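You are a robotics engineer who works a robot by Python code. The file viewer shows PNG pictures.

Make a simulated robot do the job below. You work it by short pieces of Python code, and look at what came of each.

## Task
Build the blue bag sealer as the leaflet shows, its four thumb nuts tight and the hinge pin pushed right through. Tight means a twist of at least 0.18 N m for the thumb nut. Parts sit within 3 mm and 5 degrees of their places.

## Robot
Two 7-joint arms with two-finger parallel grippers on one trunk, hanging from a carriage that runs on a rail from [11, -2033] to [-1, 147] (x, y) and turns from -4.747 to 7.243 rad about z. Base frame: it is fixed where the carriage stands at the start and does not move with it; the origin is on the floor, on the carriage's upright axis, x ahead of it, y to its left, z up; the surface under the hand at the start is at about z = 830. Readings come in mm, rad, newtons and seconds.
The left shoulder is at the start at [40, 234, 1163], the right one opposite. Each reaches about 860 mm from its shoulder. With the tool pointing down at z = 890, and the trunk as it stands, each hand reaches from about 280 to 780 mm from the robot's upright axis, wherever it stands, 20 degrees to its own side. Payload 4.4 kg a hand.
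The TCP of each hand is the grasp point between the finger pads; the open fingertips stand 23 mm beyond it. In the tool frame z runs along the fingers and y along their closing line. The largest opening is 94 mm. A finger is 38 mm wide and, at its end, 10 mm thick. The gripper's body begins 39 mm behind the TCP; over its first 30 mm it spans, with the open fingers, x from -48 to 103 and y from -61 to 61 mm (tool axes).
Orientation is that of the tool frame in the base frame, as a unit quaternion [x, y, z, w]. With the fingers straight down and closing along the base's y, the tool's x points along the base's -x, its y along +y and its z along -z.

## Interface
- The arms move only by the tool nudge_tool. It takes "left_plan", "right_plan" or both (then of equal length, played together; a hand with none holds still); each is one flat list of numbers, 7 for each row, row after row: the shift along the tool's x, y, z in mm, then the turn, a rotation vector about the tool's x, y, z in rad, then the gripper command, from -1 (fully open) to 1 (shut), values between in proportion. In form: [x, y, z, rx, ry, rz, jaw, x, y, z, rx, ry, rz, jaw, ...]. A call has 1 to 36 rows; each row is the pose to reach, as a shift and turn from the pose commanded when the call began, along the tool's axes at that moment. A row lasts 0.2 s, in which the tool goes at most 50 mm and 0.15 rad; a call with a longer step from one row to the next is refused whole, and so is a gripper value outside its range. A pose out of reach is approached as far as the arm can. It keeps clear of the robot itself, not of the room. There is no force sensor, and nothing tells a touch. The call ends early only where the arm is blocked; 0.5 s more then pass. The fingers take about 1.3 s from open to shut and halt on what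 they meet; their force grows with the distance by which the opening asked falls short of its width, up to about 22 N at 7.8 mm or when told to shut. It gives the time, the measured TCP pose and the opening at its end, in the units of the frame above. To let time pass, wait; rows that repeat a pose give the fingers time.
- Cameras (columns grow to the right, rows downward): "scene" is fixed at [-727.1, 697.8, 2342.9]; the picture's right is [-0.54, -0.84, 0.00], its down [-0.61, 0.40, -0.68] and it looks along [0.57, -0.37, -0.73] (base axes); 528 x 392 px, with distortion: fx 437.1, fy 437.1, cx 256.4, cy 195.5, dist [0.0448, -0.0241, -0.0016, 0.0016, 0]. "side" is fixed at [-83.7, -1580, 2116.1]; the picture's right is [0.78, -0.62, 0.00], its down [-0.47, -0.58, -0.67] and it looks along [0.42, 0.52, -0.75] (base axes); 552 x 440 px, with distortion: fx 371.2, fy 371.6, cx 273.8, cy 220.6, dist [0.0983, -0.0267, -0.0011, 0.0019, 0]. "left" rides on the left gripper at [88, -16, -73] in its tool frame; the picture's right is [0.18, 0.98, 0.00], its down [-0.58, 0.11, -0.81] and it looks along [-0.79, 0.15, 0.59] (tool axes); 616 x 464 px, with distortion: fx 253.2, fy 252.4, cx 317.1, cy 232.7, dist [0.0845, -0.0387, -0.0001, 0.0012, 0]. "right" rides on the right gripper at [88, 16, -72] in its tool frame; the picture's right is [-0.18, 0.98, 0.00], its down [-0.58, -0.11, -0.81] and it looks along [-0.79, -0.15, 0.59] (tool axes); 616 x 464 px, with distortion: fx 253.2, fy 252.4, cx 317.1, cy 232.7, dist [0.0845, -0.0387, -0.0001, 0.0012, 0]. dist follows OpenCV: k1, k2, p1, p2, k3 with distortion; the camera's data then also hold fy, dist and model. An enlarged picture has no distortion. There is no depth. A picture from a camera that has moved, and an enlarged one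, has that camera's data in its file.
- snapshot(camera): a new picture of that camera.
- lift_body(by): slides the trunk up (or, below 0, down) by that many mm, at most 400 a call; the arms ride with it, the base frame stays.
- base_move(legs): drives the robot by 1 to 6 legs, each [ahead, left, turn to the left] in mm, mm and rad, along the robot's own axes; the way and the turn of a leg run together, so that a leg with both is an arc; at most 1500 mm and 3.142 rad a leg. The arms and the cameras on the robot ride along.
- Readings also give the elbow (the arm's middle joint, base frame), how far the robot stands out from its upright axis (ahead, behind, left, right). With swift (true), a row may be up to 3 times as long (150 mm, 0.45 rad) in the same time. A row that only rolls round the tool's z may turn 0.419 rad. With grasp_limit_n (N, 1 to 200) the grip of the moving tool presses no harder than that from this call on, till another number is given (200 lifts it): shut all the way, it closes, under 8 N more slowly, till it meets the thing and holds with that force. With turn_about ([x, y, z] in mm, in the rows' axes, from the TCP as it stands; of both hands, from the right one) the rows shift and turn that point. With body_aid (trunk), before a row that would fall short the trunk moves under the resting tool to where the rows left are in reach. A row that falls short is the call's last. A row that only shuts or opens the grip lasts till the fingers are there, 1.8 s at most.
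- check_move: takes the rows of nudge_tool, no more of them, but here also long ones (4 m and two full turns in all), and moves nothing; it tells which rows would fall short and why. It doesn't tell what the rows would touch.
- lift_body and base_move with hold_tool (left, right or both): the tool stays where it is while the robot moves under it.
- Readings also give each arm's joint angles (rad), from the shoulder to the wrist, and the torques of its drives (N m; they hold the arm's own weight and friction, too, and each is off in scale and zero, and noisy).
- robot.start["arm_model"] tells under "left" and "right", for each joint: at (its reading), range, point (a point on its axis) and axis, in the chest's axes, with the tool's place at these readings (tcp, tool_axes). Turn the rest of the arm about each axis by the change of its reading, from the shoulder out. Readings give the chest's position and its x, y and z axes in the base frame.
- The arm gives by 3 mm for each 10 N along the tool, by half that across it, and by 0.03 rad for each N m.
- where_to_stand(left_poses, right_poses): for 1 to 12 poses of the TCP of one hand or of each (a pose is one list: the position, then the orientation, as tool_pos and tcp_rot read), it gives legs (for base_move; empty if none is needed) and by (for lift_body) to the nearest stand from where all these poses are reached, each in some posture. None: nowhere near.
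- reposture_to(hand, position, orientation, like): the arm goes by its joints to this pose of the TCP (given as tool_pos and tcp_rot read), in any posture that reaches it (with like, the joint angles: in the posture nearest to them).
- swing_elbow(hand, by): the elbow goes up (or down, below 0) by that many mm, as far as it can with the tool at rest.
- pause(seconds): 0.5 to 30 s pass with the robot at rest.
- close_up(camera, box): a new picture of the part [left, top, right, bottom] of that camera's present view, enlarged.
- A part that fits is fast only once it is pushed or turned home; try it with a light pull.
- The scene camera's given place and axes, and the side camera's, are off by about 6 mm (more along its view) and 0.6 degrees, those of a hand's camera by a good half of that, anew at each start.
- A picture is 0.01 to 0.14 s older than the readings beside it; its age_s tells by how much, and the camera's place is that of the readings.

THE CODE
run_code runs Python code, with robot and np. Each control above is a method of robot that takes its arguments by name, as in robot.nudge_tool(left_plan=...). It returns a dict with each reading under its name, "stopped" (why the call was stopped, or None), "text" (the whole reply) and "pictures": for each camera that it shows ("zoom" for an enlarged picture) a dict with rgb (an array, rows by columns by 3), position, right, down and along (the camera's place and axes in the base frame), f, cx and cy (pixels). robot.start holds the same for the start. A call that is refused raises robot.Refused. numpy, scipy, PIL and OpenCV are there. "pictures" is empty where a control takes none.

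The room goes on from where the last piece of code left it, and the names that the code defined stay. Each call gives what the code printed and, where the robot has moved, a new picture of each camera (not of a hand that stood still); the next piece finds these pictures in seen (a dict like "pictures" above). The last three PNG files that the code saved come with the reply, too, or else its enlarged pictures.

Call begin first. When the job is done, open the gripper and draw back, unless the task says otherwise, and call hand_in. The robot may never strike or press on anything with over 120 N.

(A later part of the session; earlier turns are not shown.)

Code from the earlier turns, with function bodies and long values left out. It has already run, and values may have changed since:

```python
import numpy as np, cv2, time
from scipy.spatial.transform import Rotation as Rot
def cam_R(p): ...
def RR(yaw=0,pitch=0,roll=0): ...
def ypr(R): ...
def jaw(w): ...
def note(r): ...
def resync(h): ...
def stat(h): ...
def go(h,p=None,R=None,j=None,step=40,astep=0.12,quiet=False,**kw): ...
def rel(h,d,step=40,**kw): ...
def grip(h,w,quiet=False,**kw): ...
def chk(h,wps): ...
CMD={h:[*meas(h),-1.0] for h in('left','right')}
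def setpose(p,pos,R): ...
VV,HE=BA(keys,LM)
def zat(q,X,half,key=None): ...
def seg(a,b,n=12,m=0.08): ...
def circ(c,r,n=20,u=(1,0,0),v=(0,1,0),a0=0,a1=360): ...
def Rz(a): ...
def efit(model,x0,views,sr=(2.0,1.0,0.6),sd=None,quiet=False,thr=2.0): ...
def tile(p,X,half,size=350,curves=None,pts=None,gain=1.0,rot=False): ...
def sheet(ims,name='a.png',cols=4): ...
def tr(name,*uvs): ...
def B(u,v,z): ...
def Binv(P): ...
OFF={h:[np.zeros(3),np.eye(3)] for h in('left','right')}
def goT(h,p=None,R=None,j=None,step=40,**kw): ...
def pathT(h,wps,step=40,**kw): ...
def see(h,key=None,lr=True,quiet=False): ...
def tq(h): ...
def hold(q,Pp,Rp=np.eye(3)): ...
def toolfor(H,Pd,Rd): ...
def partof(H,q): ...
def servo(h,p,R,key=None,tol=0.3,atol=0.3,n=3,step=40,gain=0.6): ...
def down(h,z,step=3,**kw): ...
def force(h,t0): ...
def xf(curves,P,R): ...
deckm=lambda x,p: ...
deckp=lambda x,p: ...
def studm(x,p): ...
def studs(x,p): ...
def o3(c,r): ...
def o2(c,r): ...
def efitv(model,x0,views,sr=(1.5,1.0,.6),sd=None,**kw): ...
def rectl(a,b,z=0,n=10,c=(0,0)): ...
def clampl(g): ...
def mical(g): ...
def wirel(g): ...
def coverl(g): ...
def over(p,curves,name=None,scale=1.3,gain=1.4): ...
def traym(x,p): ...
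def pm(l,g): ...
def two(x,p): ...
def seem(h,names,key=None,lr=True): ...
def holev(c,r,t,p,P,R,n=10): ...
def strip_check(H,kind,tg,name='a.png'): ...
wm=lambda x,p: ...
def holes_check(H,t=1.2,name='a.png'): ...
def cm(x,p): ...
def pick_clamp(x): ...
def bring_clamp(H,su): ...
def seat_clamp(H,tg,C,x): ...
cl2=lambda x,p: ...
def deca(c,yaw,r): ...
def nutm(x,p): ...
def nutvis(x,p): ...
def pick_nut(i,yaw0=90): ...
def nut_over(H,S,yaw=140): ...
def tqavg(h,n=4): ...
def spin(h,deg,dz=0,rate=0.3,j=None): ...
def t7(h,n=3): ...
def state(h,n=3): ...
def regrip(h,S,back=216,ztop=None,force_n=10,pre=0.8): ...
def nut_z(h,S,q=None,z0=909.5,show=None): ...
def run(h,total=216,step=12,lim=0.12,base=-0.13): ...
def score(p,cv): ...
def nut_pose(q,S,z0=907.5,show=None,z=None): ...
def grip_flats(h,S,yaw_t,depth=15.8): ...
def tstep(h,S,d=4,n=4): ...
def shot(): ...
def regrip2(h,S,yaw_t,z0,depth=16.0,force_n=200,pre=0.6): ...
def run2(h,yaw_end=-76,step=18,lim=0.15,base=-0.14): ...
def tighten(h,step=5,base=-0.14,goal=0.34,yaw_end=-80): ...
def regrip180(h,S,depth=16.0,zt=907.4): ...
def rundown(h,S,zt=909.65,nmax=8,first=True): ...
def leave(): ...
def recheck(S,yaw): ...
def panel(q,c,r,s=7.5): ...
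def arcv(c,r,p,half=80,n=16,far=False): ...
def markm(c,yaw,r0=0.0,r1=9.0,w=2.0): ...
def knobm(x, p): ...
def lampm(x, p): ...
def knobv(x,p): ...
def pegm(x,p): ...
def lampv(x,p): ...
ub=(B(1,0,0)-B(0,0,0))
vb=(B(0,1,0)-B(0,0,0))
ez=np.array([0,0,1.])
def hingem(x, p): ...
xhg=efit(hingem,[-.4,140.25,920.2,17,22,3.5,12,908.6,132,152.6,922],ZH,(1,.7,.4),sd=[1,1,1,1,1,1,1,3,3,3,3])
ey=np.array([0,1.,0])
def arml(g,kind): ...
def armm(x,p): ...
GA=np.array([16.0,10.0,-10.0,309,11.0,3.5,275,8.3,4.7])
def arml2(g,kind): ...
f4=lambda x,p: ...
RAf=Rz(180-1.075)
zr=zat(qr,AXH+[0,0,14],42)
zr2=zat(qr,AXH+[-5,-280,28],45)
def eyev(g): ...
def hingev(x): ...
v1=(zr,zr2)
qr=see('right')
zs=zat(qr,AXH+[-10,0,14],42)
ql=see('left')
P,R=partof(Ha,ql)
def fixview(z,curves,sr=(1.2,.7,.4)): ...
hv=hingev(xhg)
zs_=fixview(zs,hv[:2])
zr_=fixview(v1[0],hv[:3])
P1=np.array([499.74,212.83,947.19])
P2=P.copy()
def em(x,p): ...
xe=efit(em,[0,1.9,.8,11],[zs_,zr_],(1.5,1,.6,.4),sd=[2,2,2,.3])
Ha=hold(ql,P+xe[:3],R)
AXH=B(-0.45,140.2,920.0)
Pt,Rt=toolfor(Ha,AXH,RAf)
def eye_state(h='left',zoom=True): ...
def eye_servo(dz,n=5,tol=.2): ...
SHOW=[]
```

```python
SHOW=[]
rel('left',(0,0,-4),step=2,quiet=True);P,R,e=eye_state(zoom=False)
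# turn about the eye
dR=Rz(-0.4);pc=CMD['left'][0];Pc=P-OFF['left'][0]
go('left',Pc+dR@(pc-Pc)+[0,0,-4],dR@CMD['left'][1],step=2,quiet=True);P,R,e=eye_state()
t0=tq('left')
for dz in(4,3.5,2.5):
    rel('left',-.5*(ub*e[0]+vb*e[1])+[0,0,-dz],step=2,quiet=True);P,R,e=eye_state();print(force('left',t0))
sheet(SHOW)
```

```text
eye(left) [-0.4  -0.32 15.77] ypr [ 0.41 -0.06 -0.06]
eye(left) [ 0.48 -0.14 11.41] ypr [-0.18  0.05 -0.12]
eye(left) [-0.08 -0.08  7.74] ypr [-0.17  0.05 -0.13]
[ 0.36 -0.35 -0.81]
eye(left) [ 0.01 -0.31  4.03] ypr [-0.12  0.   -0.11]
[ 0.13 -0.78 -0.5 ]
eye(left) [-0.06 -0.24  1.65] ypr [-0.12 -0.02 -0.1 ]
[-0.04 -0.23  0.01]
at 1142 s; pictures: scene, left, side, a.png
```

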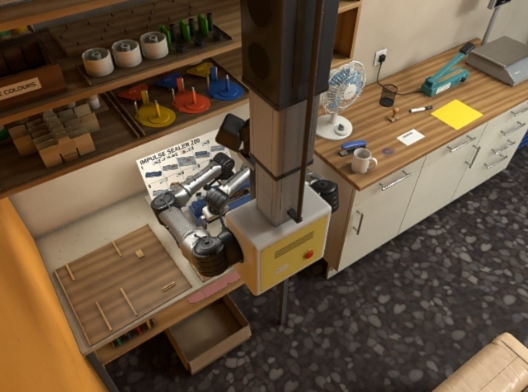

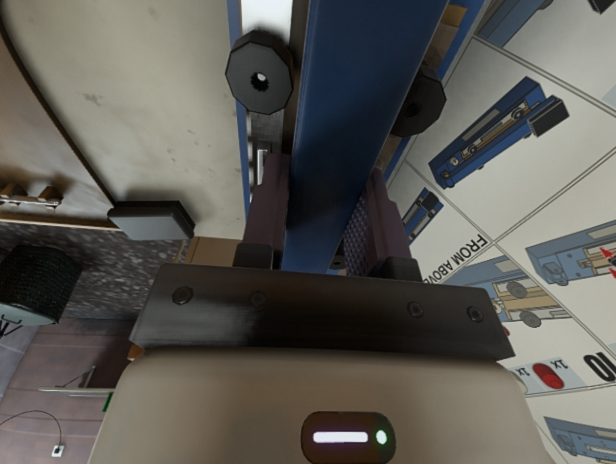

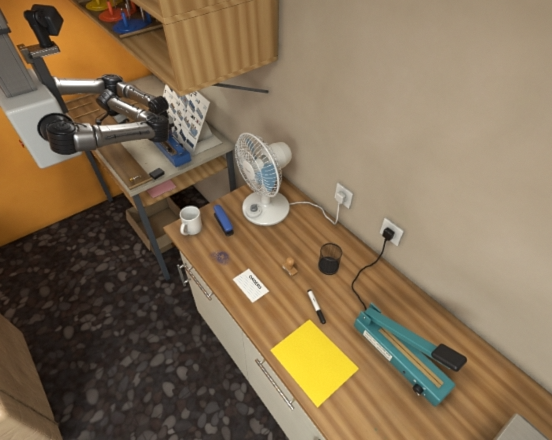

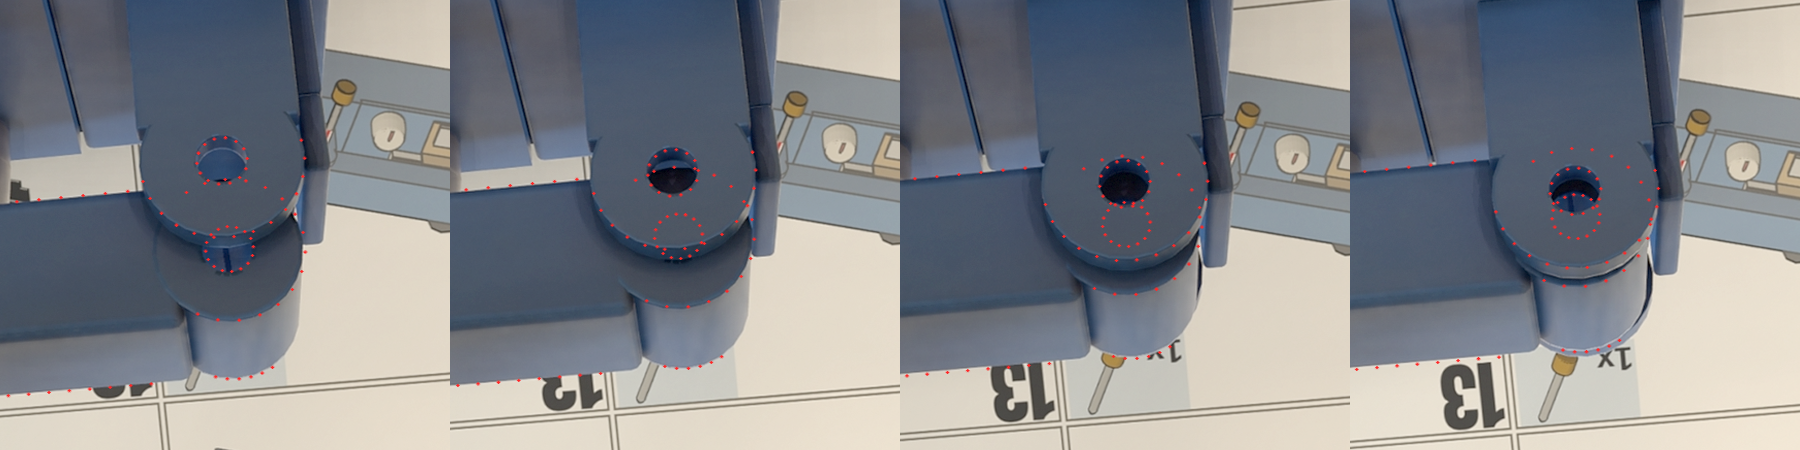

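```python
SHOW=[]
rel('left',vb*.4+[0,0,-1.6],step=1,quiet=True);P,R,e=eye_state();print(force('left',t0))
rel('left',[0,0,-1.4],step=1,quiet=True);P,R,e=eye_state();print(force('left',t0))
rel('left',[0,0,-.8],step=1,quiet=True);P,R,e=eye_state();print(force('left',t0))
sheet(SHOW)
for p,pt in[((385,197,930),-28),((390,197,925),-32),((390,197,915),-36)]:
    chk('right',[(np.array(p,float),RR(0,pt))]);print(np.array(p)+RR(0,pt)@[88,16,-72])
```

```text
eye(left) [0.23 0.51 0.63] ypr [-0.11 -0.01 -0.1 ]
[ 0.13 -0.33 -0.4 ]
eye(left) [-0.14  0.56 -0.56] ypr [-0.11 -0.04 -0.09]
[ 0.44 -0.54 -1.27]
eye(left) [-0.1   0.65 -0.69] ypr [-0.09 -0.08 -0.01]
[-0.9   0.55 -1.85]
every row is in reach
[273.5  213.   952.26]
every row is in reach
[277.22 213.   939.43]
every row is in reach
[276.49 213.   921.52]
at 1144 s; pictures: scene, side, a.png
```

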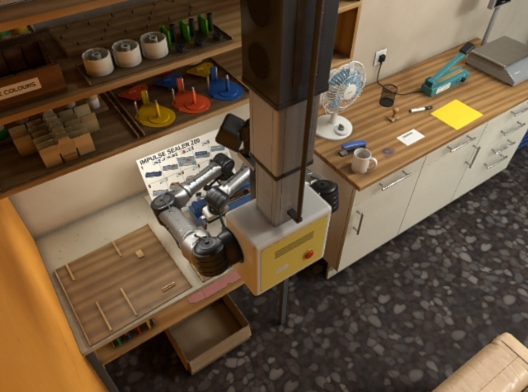

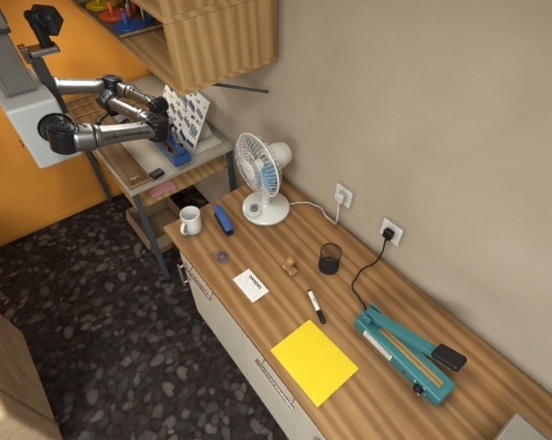

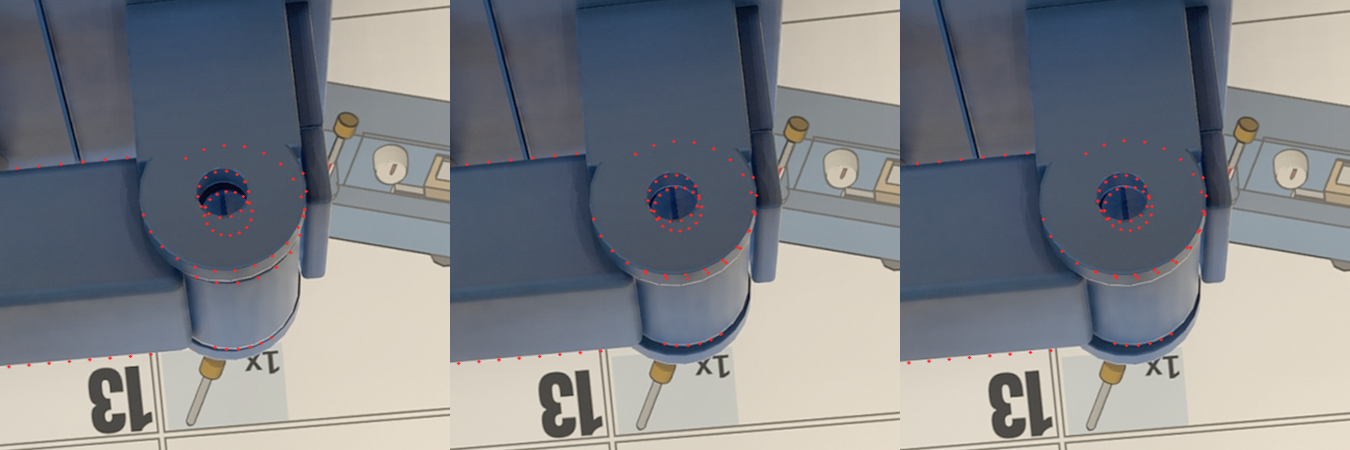

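```python
Rv=RR(-1,-36);cam=B(-215,140.26,920.2);pv=cam-Rv@HE['right'][0];print(pv)
goT('right',pv+[0,0,20],Rv,step=15,quiet=True)
qr=servo('right',pv,Rv,n=2,step=8,tol=1,atol=.6);print('cam',Binv(qr['position']))
z=zat(qr,AXH+[-20,0,0],16)
sheet([tile(z,AXH+[-20,0,0],14,700,gain=1.7)])
```

```text
[392.4  196.92 913.06]
 servo right n 45 err [0.5  0.47 0.27] [ 0.21 -0.03  0.13]
cam [-214.55  140.48  920.49]
at 1146 s; pictures: scene, right, side, a.png
```

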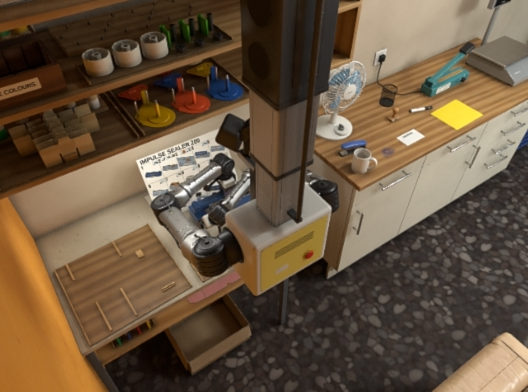

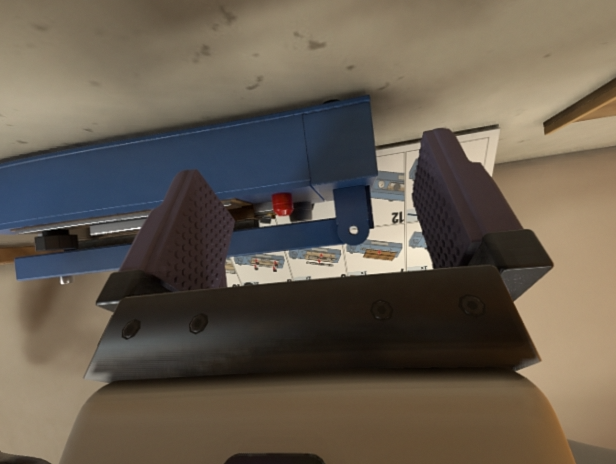

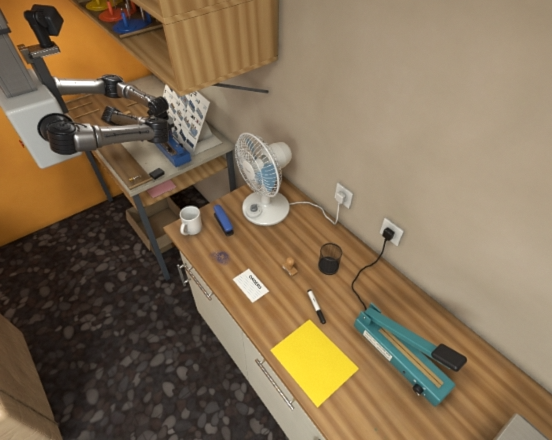

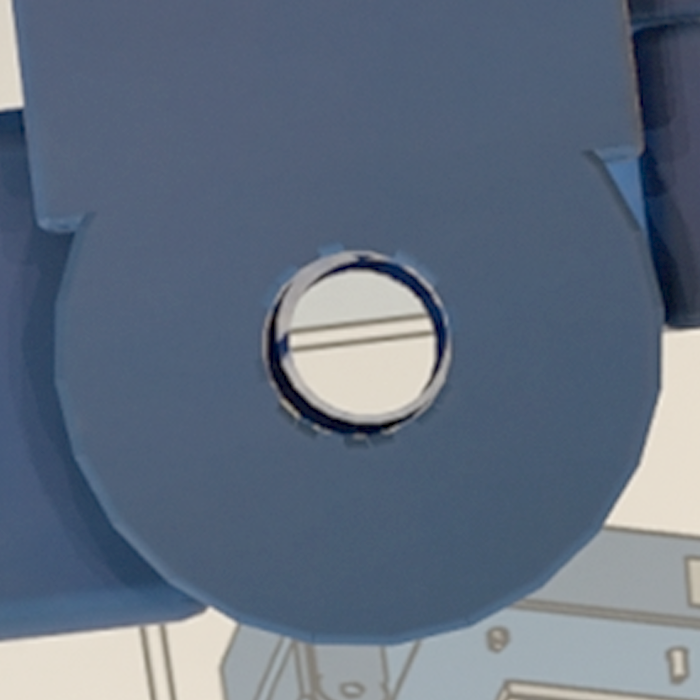

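```python
ims=[tile(z,AXH+[-20,0,0],14,450,gain=1.7)]
rel('left',(0,0,.8),step=1,quiet=True)
grip('left',48,quiet=True)
rel('left',(0,0,14),step=4,quiet=True);down('left',1000,step=15,quiet=True)
qr=see('right');z=zat(qr,AXH+[-20,0,0],16);ims+=[tile(z,AXH+[-20,0,0],14,450,gain=1.7)]
goT('left',(470,420,1010),RR(-90),jaw(94),quiet=True)
qr=see('right');z=zat(qr,AXH+[-20,0,0],16);ims+=[tile(z,AXH+[-20,0,0],14,450,gain=1.7)]
sheet(ims)
```

```text
loc right n 46 / 46 true [392.95 197.38 913.06] [ -1.04 -36.02   0.28] d [ 0.7  -0.08  0.02]
loc right n 46 / 46 true [393.22 196.38 913.22] [ -1.04 -36.01   0.26] d [-0.32  0.59  0.53]
at 1153 s; pictures: scene, left, side, a.png
```

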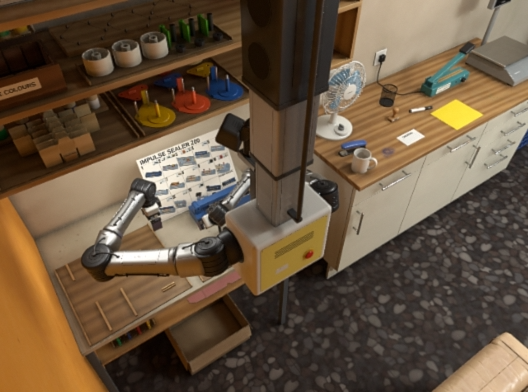

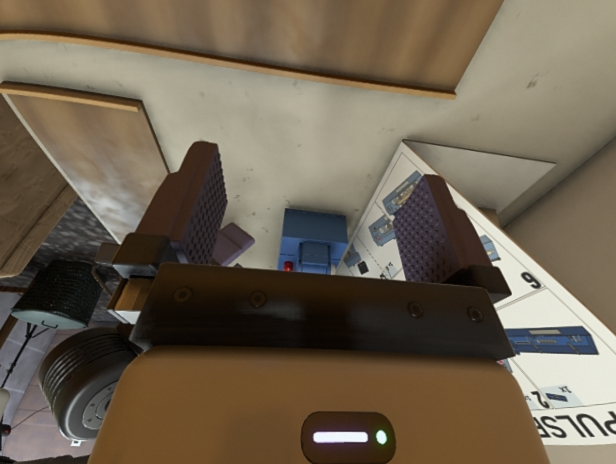

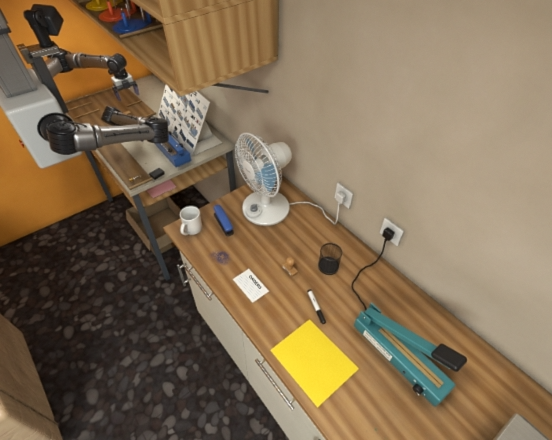

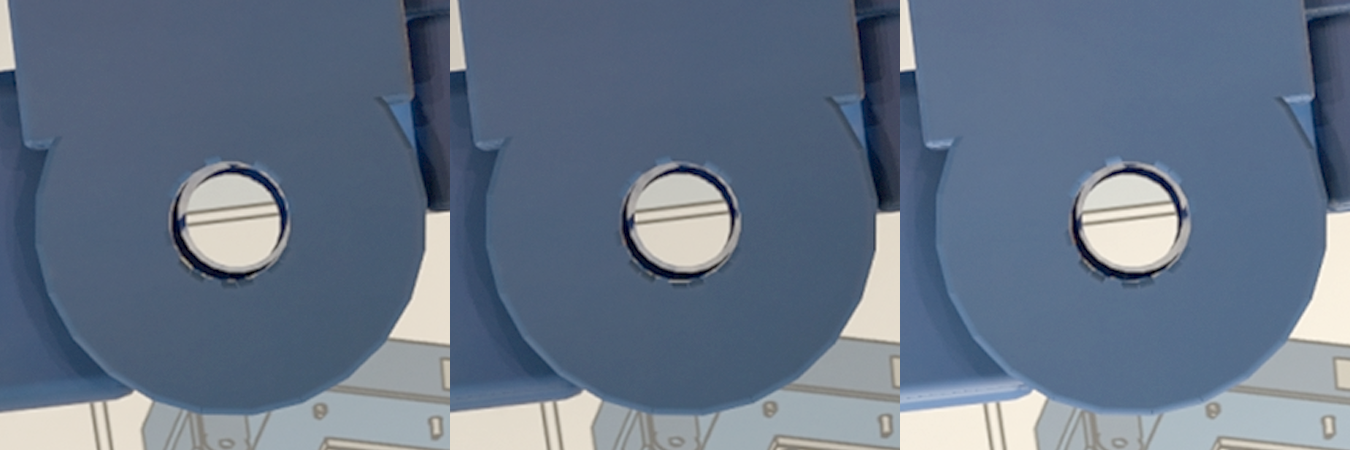

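```python
goT('right',(385,195,960),RR(0,-20),step=15,quiet=True)
goT('right',(360,120,990),RR(40,0),quiet=True)
PN=np.array([250,-54,852.])
for p,R in[((300,-70,930),RR(90)),((300,-55,930),RR(180)),((310,-40,925),RR(-70)),((300,-40,930),RR(0))]:
    chk('right',[(np.array(p,float),R)])
goT('right',(310,-55,940),RR(85),quiet=True);qa=see('right','p1');za=zat(qa,PN,45)
goT('right',(315,-50,935),RR(170),quiet=True);qb=see('right','p2');zb=zat(qb,PN,40)
sheet([tile(za,PN,45,650,gain=1.4),tile(zb,PN,40,650,gain=1.4)])
```

```text
every row is in reach
every row is in reach
every row is in reach
every row is in reach
loc right n 28 / 29 true [308.49 -55.95 941.2 ] [84.89  0.21  0.18] d [-0.17  0.6  -0.57]
loc right n 10 / 11 true [315.01 -48.11 934.42] [170.17   0.14   0.22] d [-0.44  0.58  0.  ]
at 1161 s; pictures: scene, right, side, a.png
```

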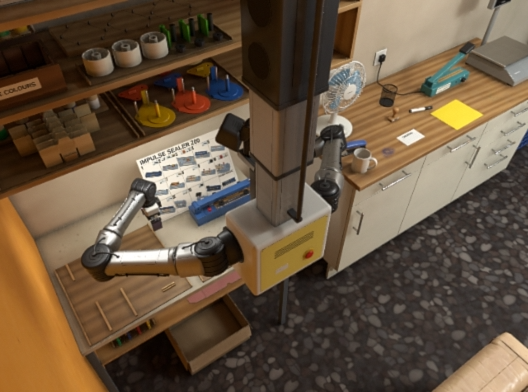

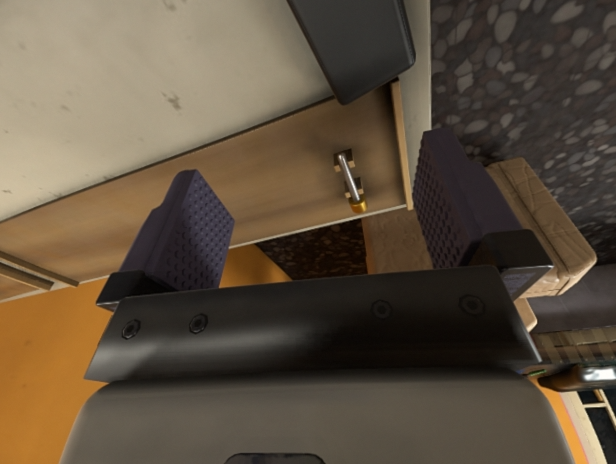

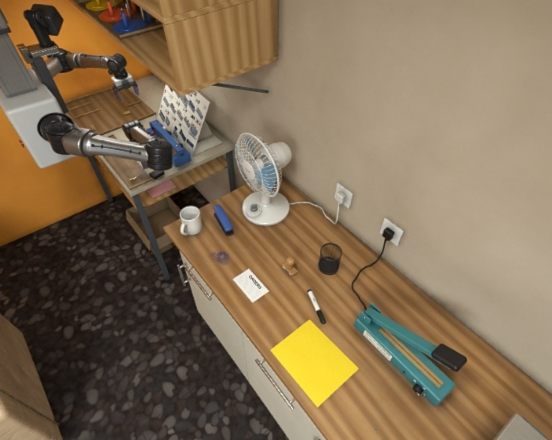

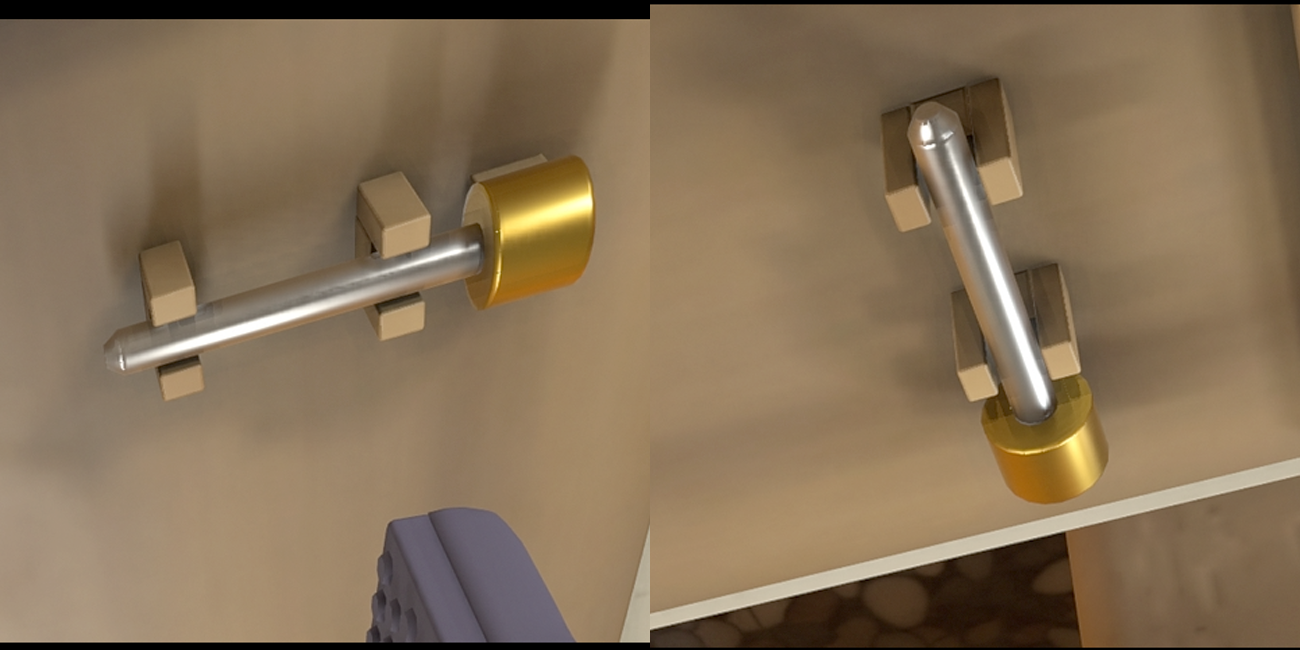

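```python
for nm,pr in dict(tip=((107,352),(933,110)),hin=((482,246),(1036,405)),postA=((406,235),(1065,358)),postB=((402,321),(978,383)),postC=((173,306),(1005,185)),postD=((183,382),(910,214)),pc=((430,243),(1055,377))).items(): print(nm,tr('a.png',*pr))
def cylsil(a,b,r,p,n=12,m=.06):
    a=np.array(a,float);b=np.array(b,float);d=(b-a)/np.linalg.norm(b-a);w=p['position']-a;w=w-d*(w@d);D=np.linalg.norm(w);w/=D;t=np.cross(d,w)
    return [seg(a+r*(s*t*np.sqrt(1-(r/D)**2)+w*r/D),b+r*(s*t*np.sqrt(1-(r/D)**2)+w*r/D),n,m) for s in(-1,1)]
def pinc(P,R,g,p,parts='shHeT'):
    "origin at the head's inner face, x toward the tip; g: r, R, head length, shaft length to cone, cone length, tip r"
    r,Rh,Lh,Ls,Lc,rt=g;d=R[:,0];out=[];w=p['position']-P;a=np.degrees(np.arctan2(w@R[:,2],w@R[:,1]))
    if 's' in parts: out+=cylsil(P+d*14,P+d*(Ls-12),r,p,14)
    if 'S' in parts: out+=cylsil(P+d*14,P+d*(Ls-1),r,p,20)
    if 'h' in parts: out+=cylsil(P-d*(Lh-1),P-d*1,Rh,p,8)
    if 'H' in parts: out+=[circ(P,Rh-.2,12,R[:,1],R[:,2],a-70,a+70)]
    if 'e' in parts: out+=[circ(P-d*(Lh-.2),Rh-.2,12,R[:,1],R[:,2],a-70,a+70)]
    if 'T' in parts: out+=[circ(P+d*(Ls+Lc),rt,6,R[:,1],R[:,2],a+130,a+230)]
    return out
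X0=tr('a.png',(482,246),(1036,405))[0];X1=tr('a.png',(107,352),(933,110))[0];dd=X1-X0
def pinm(x,p): return pinc(x[:3],Rot.from_euler('ZY',x[3:5],degrees=True).as_matrix(),x[5:],p)
xp=efit(pinm,list(X0)+[np.degrees(np.arctan2(dd[1],dd[0])),0,3,8,12,np.linalg.norm(dd)-3,3,1.5],[za,zb],(2,1.2,.7,.4),sd=[2,2,2,2,.5,.5,1,2,2,.01,.3])
sheet([tile(za,PN,45,650,pinm(xp,za),gain=1.4),tile(zb,PN,40,650,pinm(xp,zb),gain=1.4)],'b.png')
```

```text
tip (array([279.61, -57.32, 848.77]), [0.17, 0.17])
hin (array([228.96, -56.88, 847.96]), [0.31, 0.31])
postA (array([239.9 , -62.83, 851.69]), [0.3, 0.3])
postB (array([239.74, -51.59, 851.73]), [0.12, 0.12])
postC (array([270.1 , -62.75, 852.77]), [0.08, 0.08])
postD (array([269.72, -51.64, 852.32]), [0.07, 0.07])
pc (array([236.74, -60.85, 851.4 ]), [0.32, 0.32])
fit [228.88 -57.06 848.81  -0.26   0.03   2.6    7.36  11.04  48.03   3.     1.53] n 132 med 0.093 inl 0.96
at 1161 s; pictures: b.png
```

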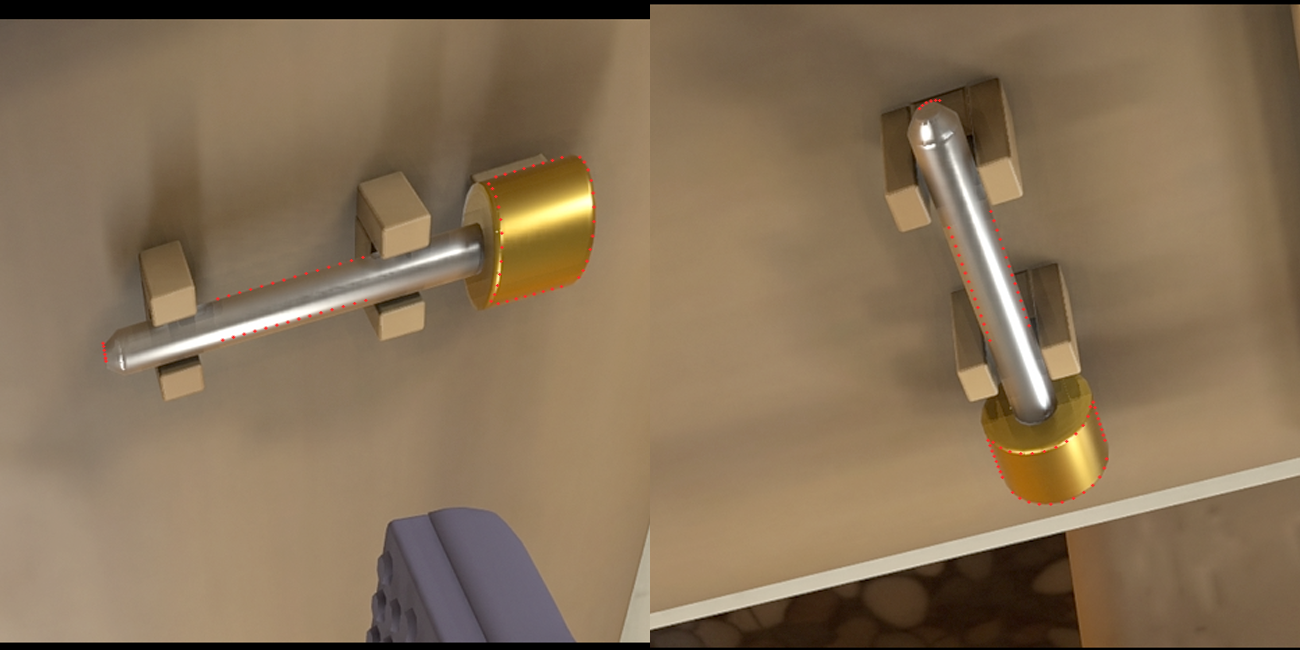

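```python
goT('right',(330,-20,990),RR(150),quiet=True)
goT('right',(380,120,1000),RR(120),quiet=True)
goT('left',(470,560,1010),RR(-90),quiet=True)
r=note(robot.base_move(legs=[[0,-150,0]]));print(r['text'][:500])
for h in('left','right'): resync(h);OFF[h]=[np.zeros(3),np.eye(3)];stat(h)
q=see('right');ql=see('left')
chk('right',[((300,-57,940),RR(180)),((216,-57,930),RR(180)),((216,-57,865),RR(180))])
chk('right',[((480,100,1000),RR(30)),((587,211,1000),RR(-1)),((587,211,937),RR(-1)),((540,212,937),RR(-1))])
```

```text
time_s: 1166.1
left_tool_pos: [470.4, 409.5, 1008.9]
left_tcp_rot: [0.708, 0.706, -0.001, -0.001]
left_width: 94.1
left_joint angles: [1.229, 1.239, -1.222, 1.859, 1.475, -1.625, -0.977]
left_joint torques: [11.72, 3.66, 9.14, -0.74, -0.18, -0.13, 0.07]
left_elbow: [184.5, 566.8, 1156.8]
right_tool_pos: [381.7, -29.9, 1001.0]
right_tcp_rot: [0.866, -0.501, -0.002, 0.001]
right_width: 94.2
right_joint angles: [1.529, 0.377, -1.632, 2.096, 1.499, -1.524, -0.37]
right_joint torques: [20.09, -0.74, 
left p [ 470.4  409.5 1008.9] ypr [-90.16  -0.    -0.16] err [0. 0. 0.] rot [0. 0. 0.] w 94.1 q [ 1.23  1.24 -1.22  1.86  1.48 -1.62 -0.98] elb [ 184.  567. 1157.]
right p [ 381.7  -29.9 1001. ] ypr [119.9   -0.14   0.21] err [0. 0. 0.] rot [0. 0. 0.] w 94.2 q [ 1.53  0.38 -1.63  2.1   1.5  -1.52 -0.37] elb [ 401. -355. 1182.]
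loc right n 98 / 100 true [ 381.07  -30.02 1000.66] [119.88  -0.04   0.09] d [-0.78  0.52  0.15]
loc left n 69 / 71 true [ 470.4   408.97 1009.46] [-90.22  -0.09  -0.09] d [ 0.08 -0.15  0.11]
every row is in reach
right hand would fall short: row 2, 3, 4 (row 2: joint 2 at its end (1 is at the shoulder); short by 27.0 mm and 0.087 rad; the last pose is in reach with the trunk moved by -100.0 mm; with body_aid the robot looks for a place from which the rows are in reach)
at 1166 s; pictures: scene, right, left, side, 2604_zoom.png, 2605_zoom.png, 2606_zoom.png
```

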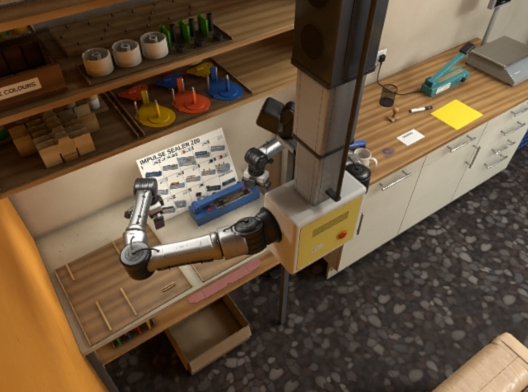

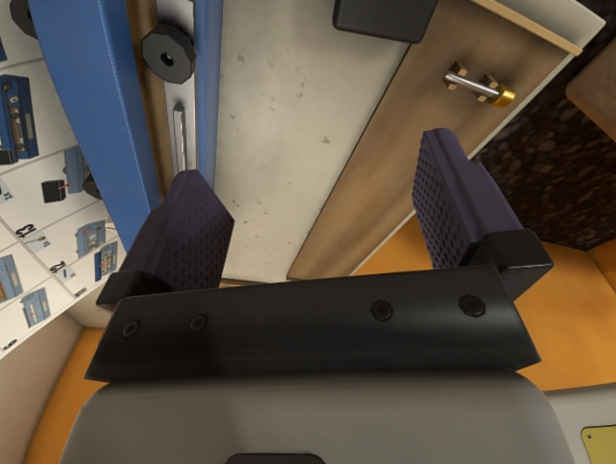

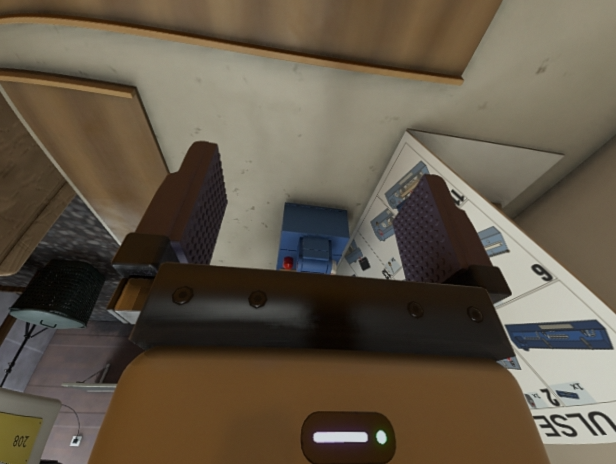

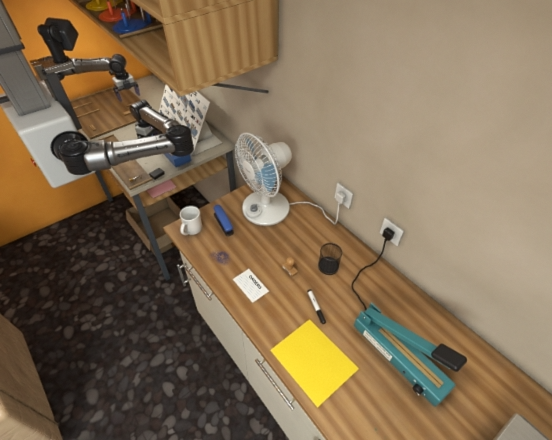

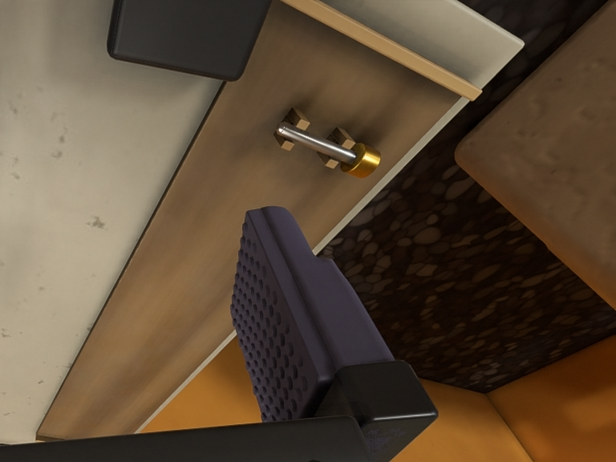

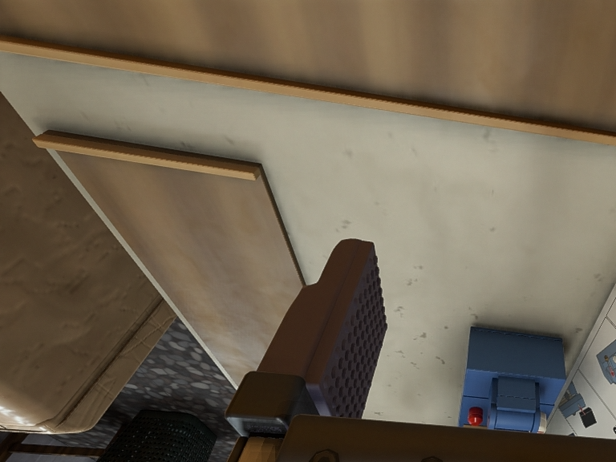

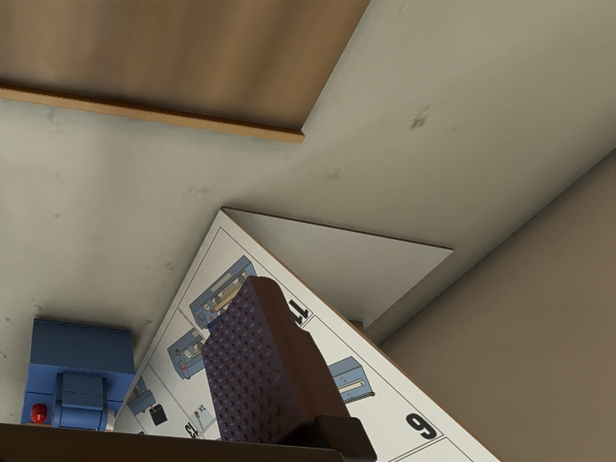

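```python
Rg=RR(179.75);Pg=np.array([215.5,-57.0,863.6])
pathT('right',[((300,-57,950),Rg,jaw(32)),(Pg+[0,0,60],Rg),(Pg+[0,0,30],Rg,None,12)])
q=see('right','p3');z=zat(q,[245,-57,849],36)
GP=np.array([3.0,7.45,12.0,47.3,3,1.5])
def pinm2(x,p): return pinc(x[:3],Rot.from_euler('ZY',x[3:5],degrees=True).as_matrix(),np.r_[GP[0],x[5:8],GP[4:]],p,'shHeT' if p is not z else 'shHe')
x1=efit(pinm2,[229.5,-57.1,848.8,-.26,0,7.45,12,47.3],[za,zb,z],(1.2,.7,.4),sd=[2,2,2,2,.3,.3,1,1])
sheet([tile(z,[245,-57,849],36,600,pinm2(x1,z),gain=1.4),tile(za,PN,40,600,pinm2(x1,za),gain=1.4)])
```

```text
right p [215.7 -55.8 892.5] ypr [179.66   0.23  -0.23] err [-0.43  1.08 -1.44] rot [ 0.2  -0.39 -0.12] w 31.6 q [ 1.31  0.3  -1.93  2.46  1.07 -1.5  -0.91] elb [ 392. -329. 1095.]
loc right n 0 / 0 true [216.5  -55.95 892.44] [179.64   0.17  -0.21] d [0. 0. 0.]
fit [229.73 -57.11 849.07   0.29   0.03   7.39  11.62  47.32] n 187 med 0.066 inl 0.95
at 1170 s; pictures: scene, right, side, a.png
```

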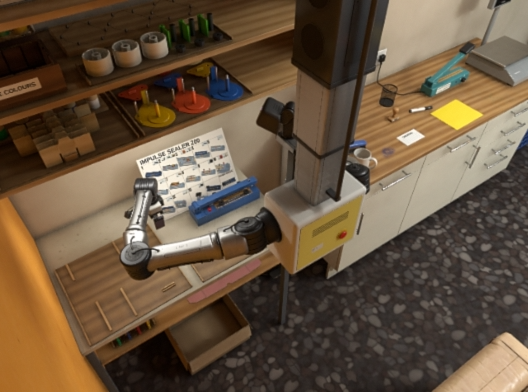

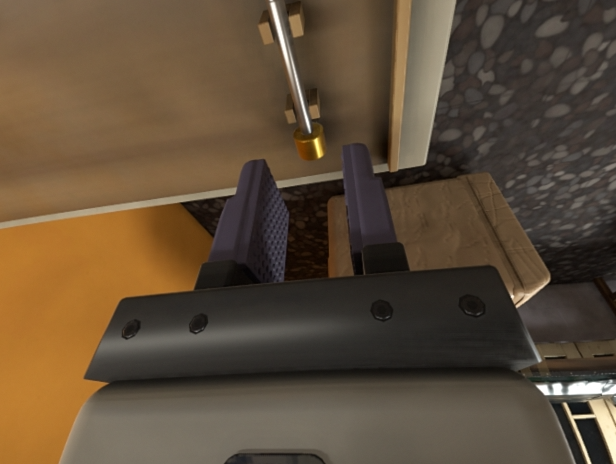

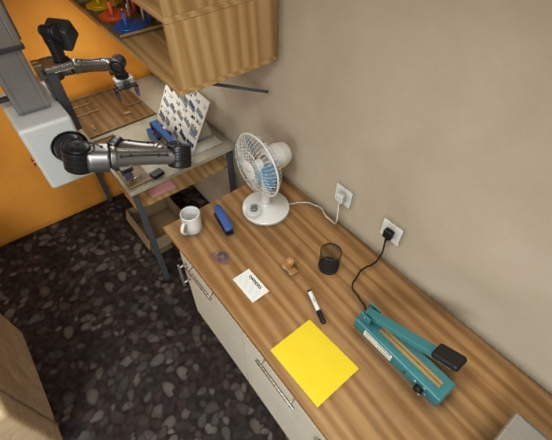

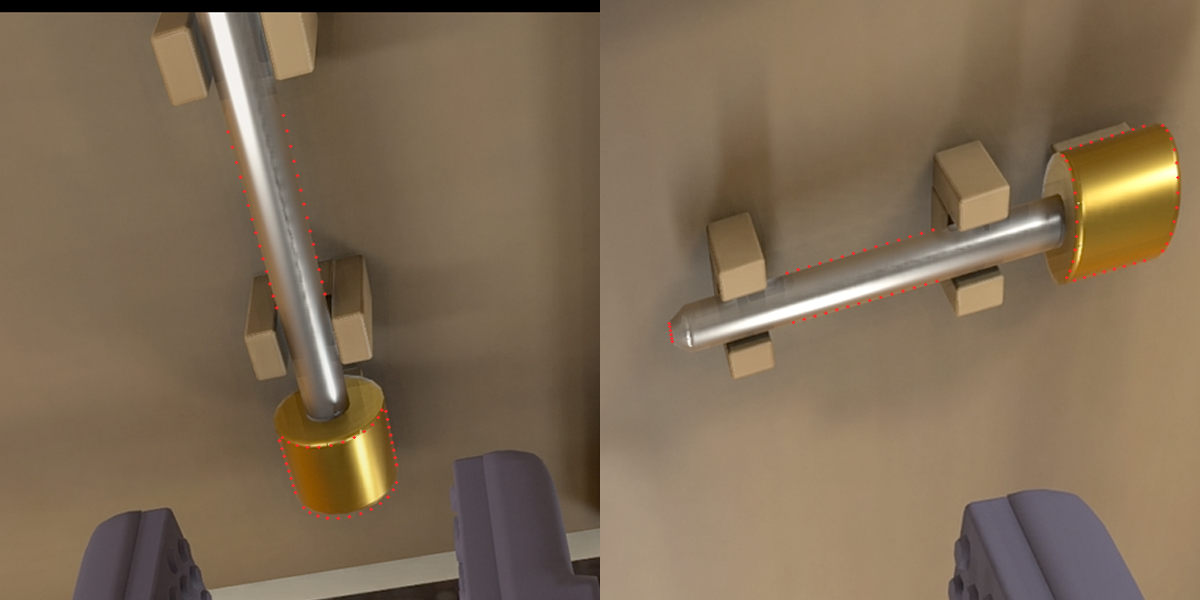

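```python
GP=np.array([3.0,7.42,11.8,47.3,3,1.5]);PP0=np.array([229.7,-57.1,848.9]);RP0=Rz(0.0)
Rg=RR(180.0)
def pinloc(parts='Hhe',zfix=True,half=26,c=14):
    q=see('right',quiet=True,lr=False);z=zat(q,PP0+[c,0,0],half)
    m=lambda x,p:pinc(x[:3],Rz(x[3]),GP,p,parts)
    x=efit(m,np.r_[PP0,0],[z],(2,1.2,.7,.4),sd=[2,2,.3,.3]);SHOW.append(tile(z,PP0+[c,0,0],half,450,m(x,z),gain=1.6))
    return q,x
SHOW=[]
goT('right',Pg+[0,0,9],Rg,jaw(26),step=8,quiet=True)
q,x=pinloc('sHhe');e=q['true'][0]-(x[:3]-PP0)-Pg;print('tcp-goal',e,ypr(q['true'][1]))
rel('right',-e*[.7,.7,.95],step=3,quiet=True)
q,x=pinloc('sHhe');e=q['true'][0]-(x[:3]-PP0)-Pg;print('tcp-goal',e,ypr(q['true'][1]))
sheet(SHOW)
```

```text
fit [231.23 -57.76 848.85   0.11] n 66 med 0.059 inl 0.95
tcp-goal [-1.05  0.8   8.41] [-179.88   -0.12    0.23]
fit [229.42 -56.84 848.91   0.08] n 67 med 0.058 inl 0.94
tcp-goal [0.67 0.45 2.04] [-179.9    -0.11    0.2 ]
at 1172 s; pictures: scene, right, side, a.png
```

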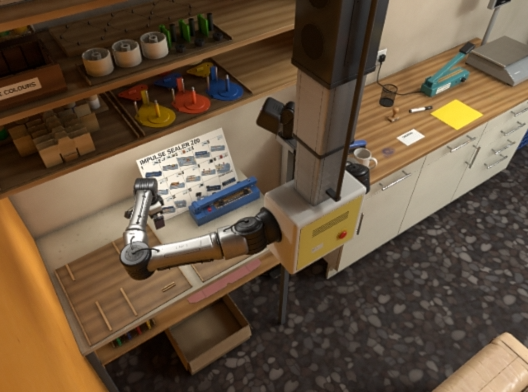

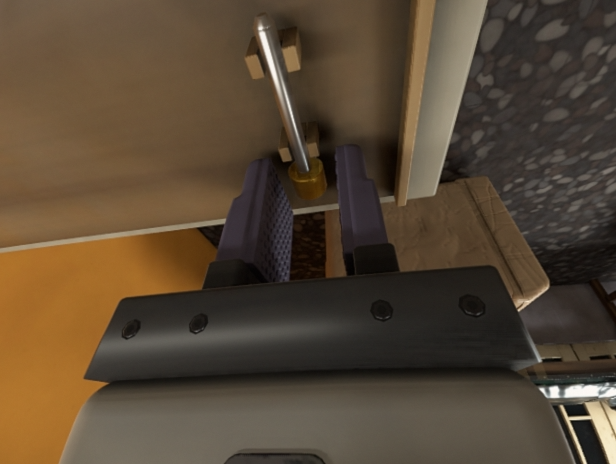

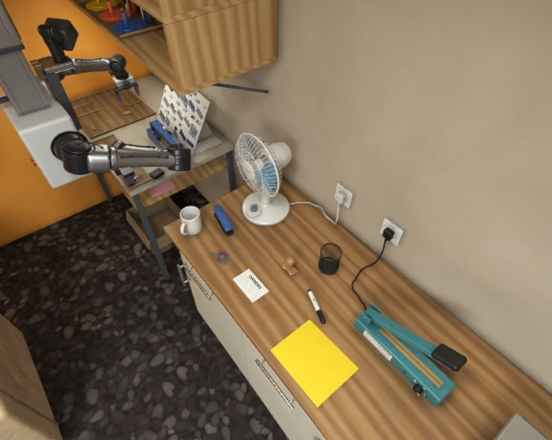

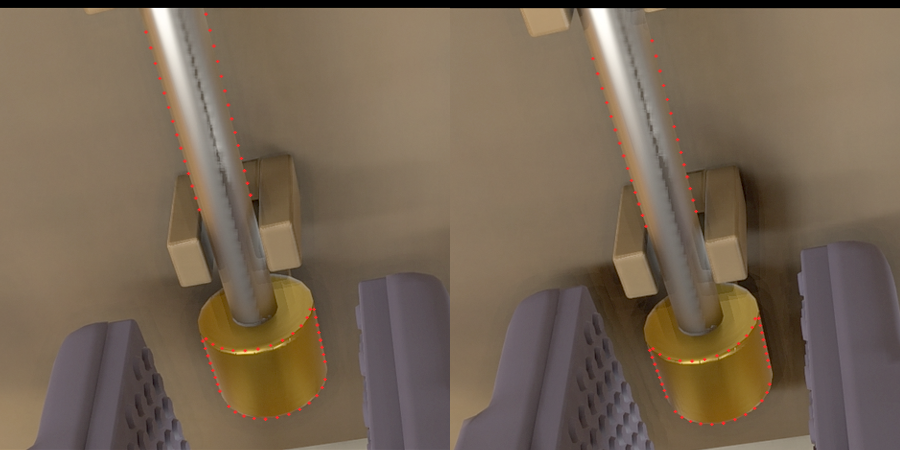

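```python
SHOW=[]
rel('right',(-.7,-.3,-1.7),step=1,quiet=True)
q,x=pinloc('sHhe');e=q['true'][0]-(x[:3]-PP0)-Pg;print('tcp-goal',e,ypr(q['true'][1]))
grip('right',None,grasp_limit_n=200)
qg=see('right','pg',lr=False);zg=zat(qg,x[:3]+[24,0,0],40)
rel('right',(0,0,8),step=2,quiet=True);rel('right',(0,0,30),step=10,quiet=True)
zh=zat(qg,x[:3]+[24,0,0],40)
mm=lambda x,p:pinc(x[:3],Rot.from_euler('ZY',x[3:5],degrees=True).as_matrix(),GP,p,'SHT')
xg=efit(mm,np.r_[x,0],[zg],(1.2,.7,.4),sd=[1,1,.05,1,.05]);xh=efit(mm,xg,[zh],(1.2,.7,.4),sd=[1,1,.05,1,1])
sheet([tile(zg,x[:3]+[24,0,0],36,600,mm(xg,zg),gain=1.5),tile(zh,x[:3]+[24,0,0],36,600,mm(xh,zh),gain=1.5)])
Hp=hold(qg,xh[:3],Rot.from_euler('ZY',xh[3:5],degrees=True).as_matrix());print(Hp)
```

```text
fit [230.46 -57.27 848.89   0.08] n 68 med 0.05 inl 0.94
tcp-goal [-0.08 -0.47 -0.22] [-179.9    -0.11    0.2 ]
right p [215.8 -56.8 863.2] ypr [-179.89   -0.11    0.23] err [ 0.63  1.99 -1.21] rot [-0.04 -0.22 -0.02] w 13.8 q [ 1.27  0.3  -1.99  2.42  1.   -1.47 -0.94] elb [ 385. -332. 1078.]
loc right n 0 / 0 true [216.29 -57.26 863.35] [-179.89   -0.1     0.19] d [0. 0. 0.]
fit [229.9  -57.56 848.89   0.11   0.  ] n 50 med 0.037 inl 0.94
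fit [229.85 -57.56 848.89   0.16   0.12] n 52 med 0.044 inl 0.92
(array([13.59,  0.29, 14.44]), array([[ 1., -0.,  0.],
       [-0., -1.,  0.],
       [ 0., -0., -1.]]))
at 1176 s; pictures: scene, right, side, a.png
```

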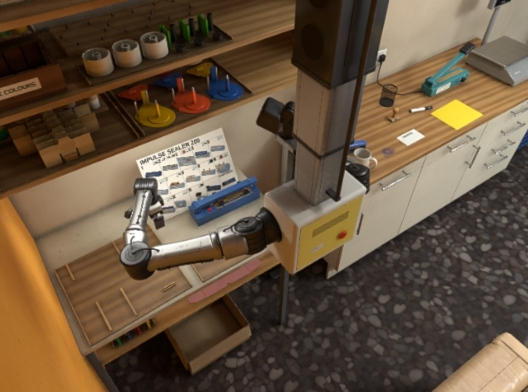

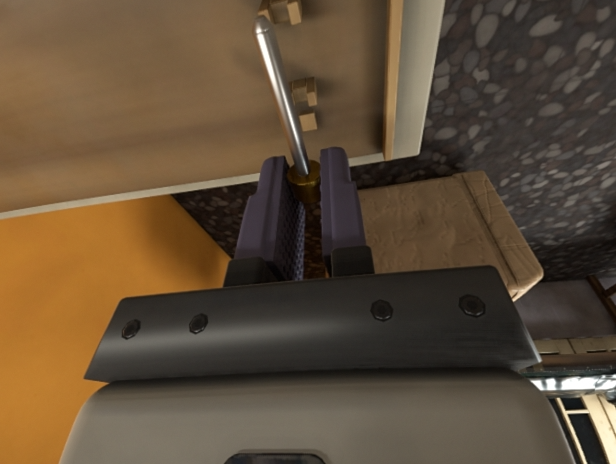

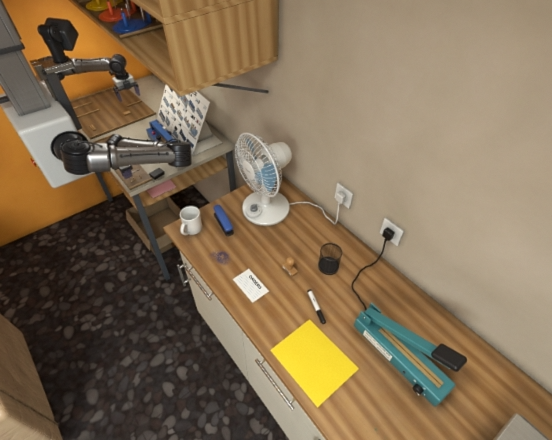

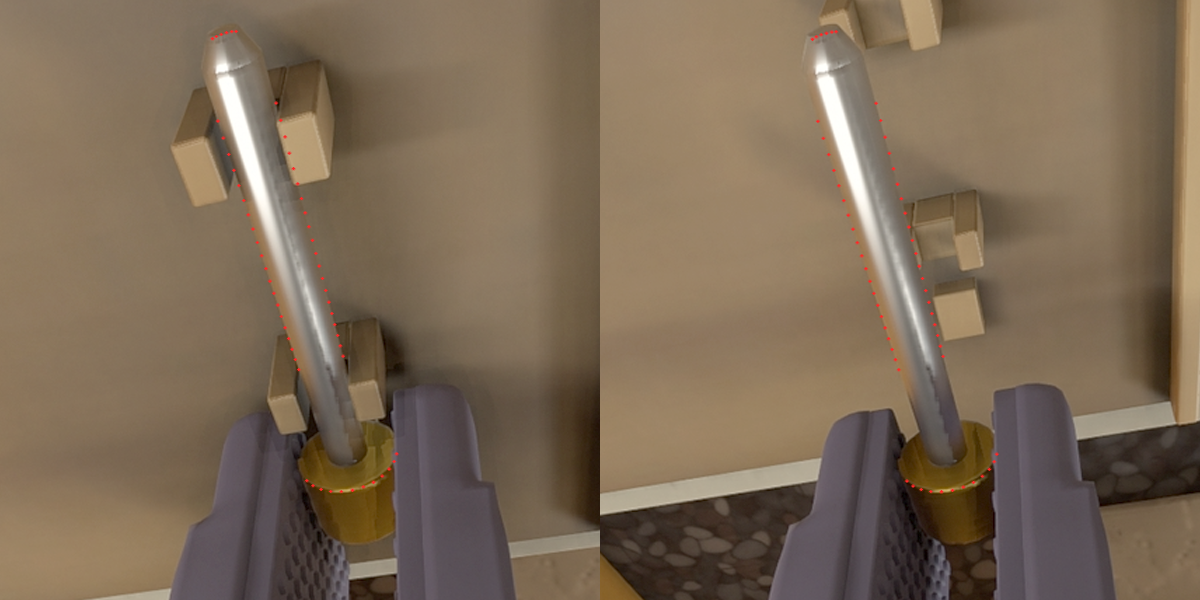

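```python
pathT('right',[((230,-57,940),None),((330,-45,1000),RR(170)),((380,-30,1000),RR(100))],step=30,quiet=True)
r=note(robot.base_move(legs=[[0,150,0]]))
for h in('left','right'): resync(h);OFF[h]=[np.zeros(3),np.eye(3)];stat(h)
q=see('right');ql=see('left')
AX=B(-0.45,140.26,920.2);UF=-0.45+21.85
RPf=Rz(180-1.075)
def pinT(s): return toolfor(Hp,B(UF+s,140.26,920.15),RPf)
Pt,Rt=pinT(50.3+3);print(Pt,ypr(Rt))
chk('right',[((480,150,1010),RR(30)),(Pt+[0,0,70],Rt),(Pt,Rt),(pinT(6)[0],Rt)])
Rv=RR(-103,-30);pv=np.array([590,445,935.]);print('cam',pv+Rv@HE['left'][0])
chk('left',[(pv+[0,0,50],Rv),(pv,Rv)])
zh2=zat(qg,xh[:3]+[24,0,0],40);xh2=efit(mm,xh,[zh2],(1.2,.7,.4),sd=[1,1,.05,1,1]);sheet([tile(zh2,xh[:3]+[24,0,0],36,400,mm(xh,zh2),gain=1.5)])
```

```text
left p [ 469.   561.3 1009.8] ypr [-90.16  -0.    -0.16] err [0. 0. 0.] rot [0. 0. 0.] w 94.1 q [ 1.22  1.24 -1.21  1.86  1.47 -1.62 -0.98] elb [ 183.  718. 1158.]
right p [ 379.1  122.4 1001.2] ypr [100.23   0.15   0.18] err [0. 0. 0.] rot [0. 0. 0.] w 13.8 q [ 1.52  0.38 -1.62  2.1   1.49 -1.54 -0.02] elb [ 398. -203. 1177.]
loc right n 51 / 52 true [ 378.23  122.14 1001.3 ] [100.25   0.11   0.14] d [-0.2   0.28  0.24]
loc left n 50 / 50 true [ 469.19  560.97 1008.9 ] [-90.19  -0.12  -0.15] d [ 0.02 -0.28 -0.42]
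[588.03 211.16 934.59] [-1.12  0.02  0.19]
every row is in reach
cam [599.51 562.81 954.17]
every row is in reach
fit [230.19 -57.58 848.88   0.23   0.39] n 58 med 0.044 inl 0.97
at 1182 s; pictures: scene, right, left, side, a.png
```

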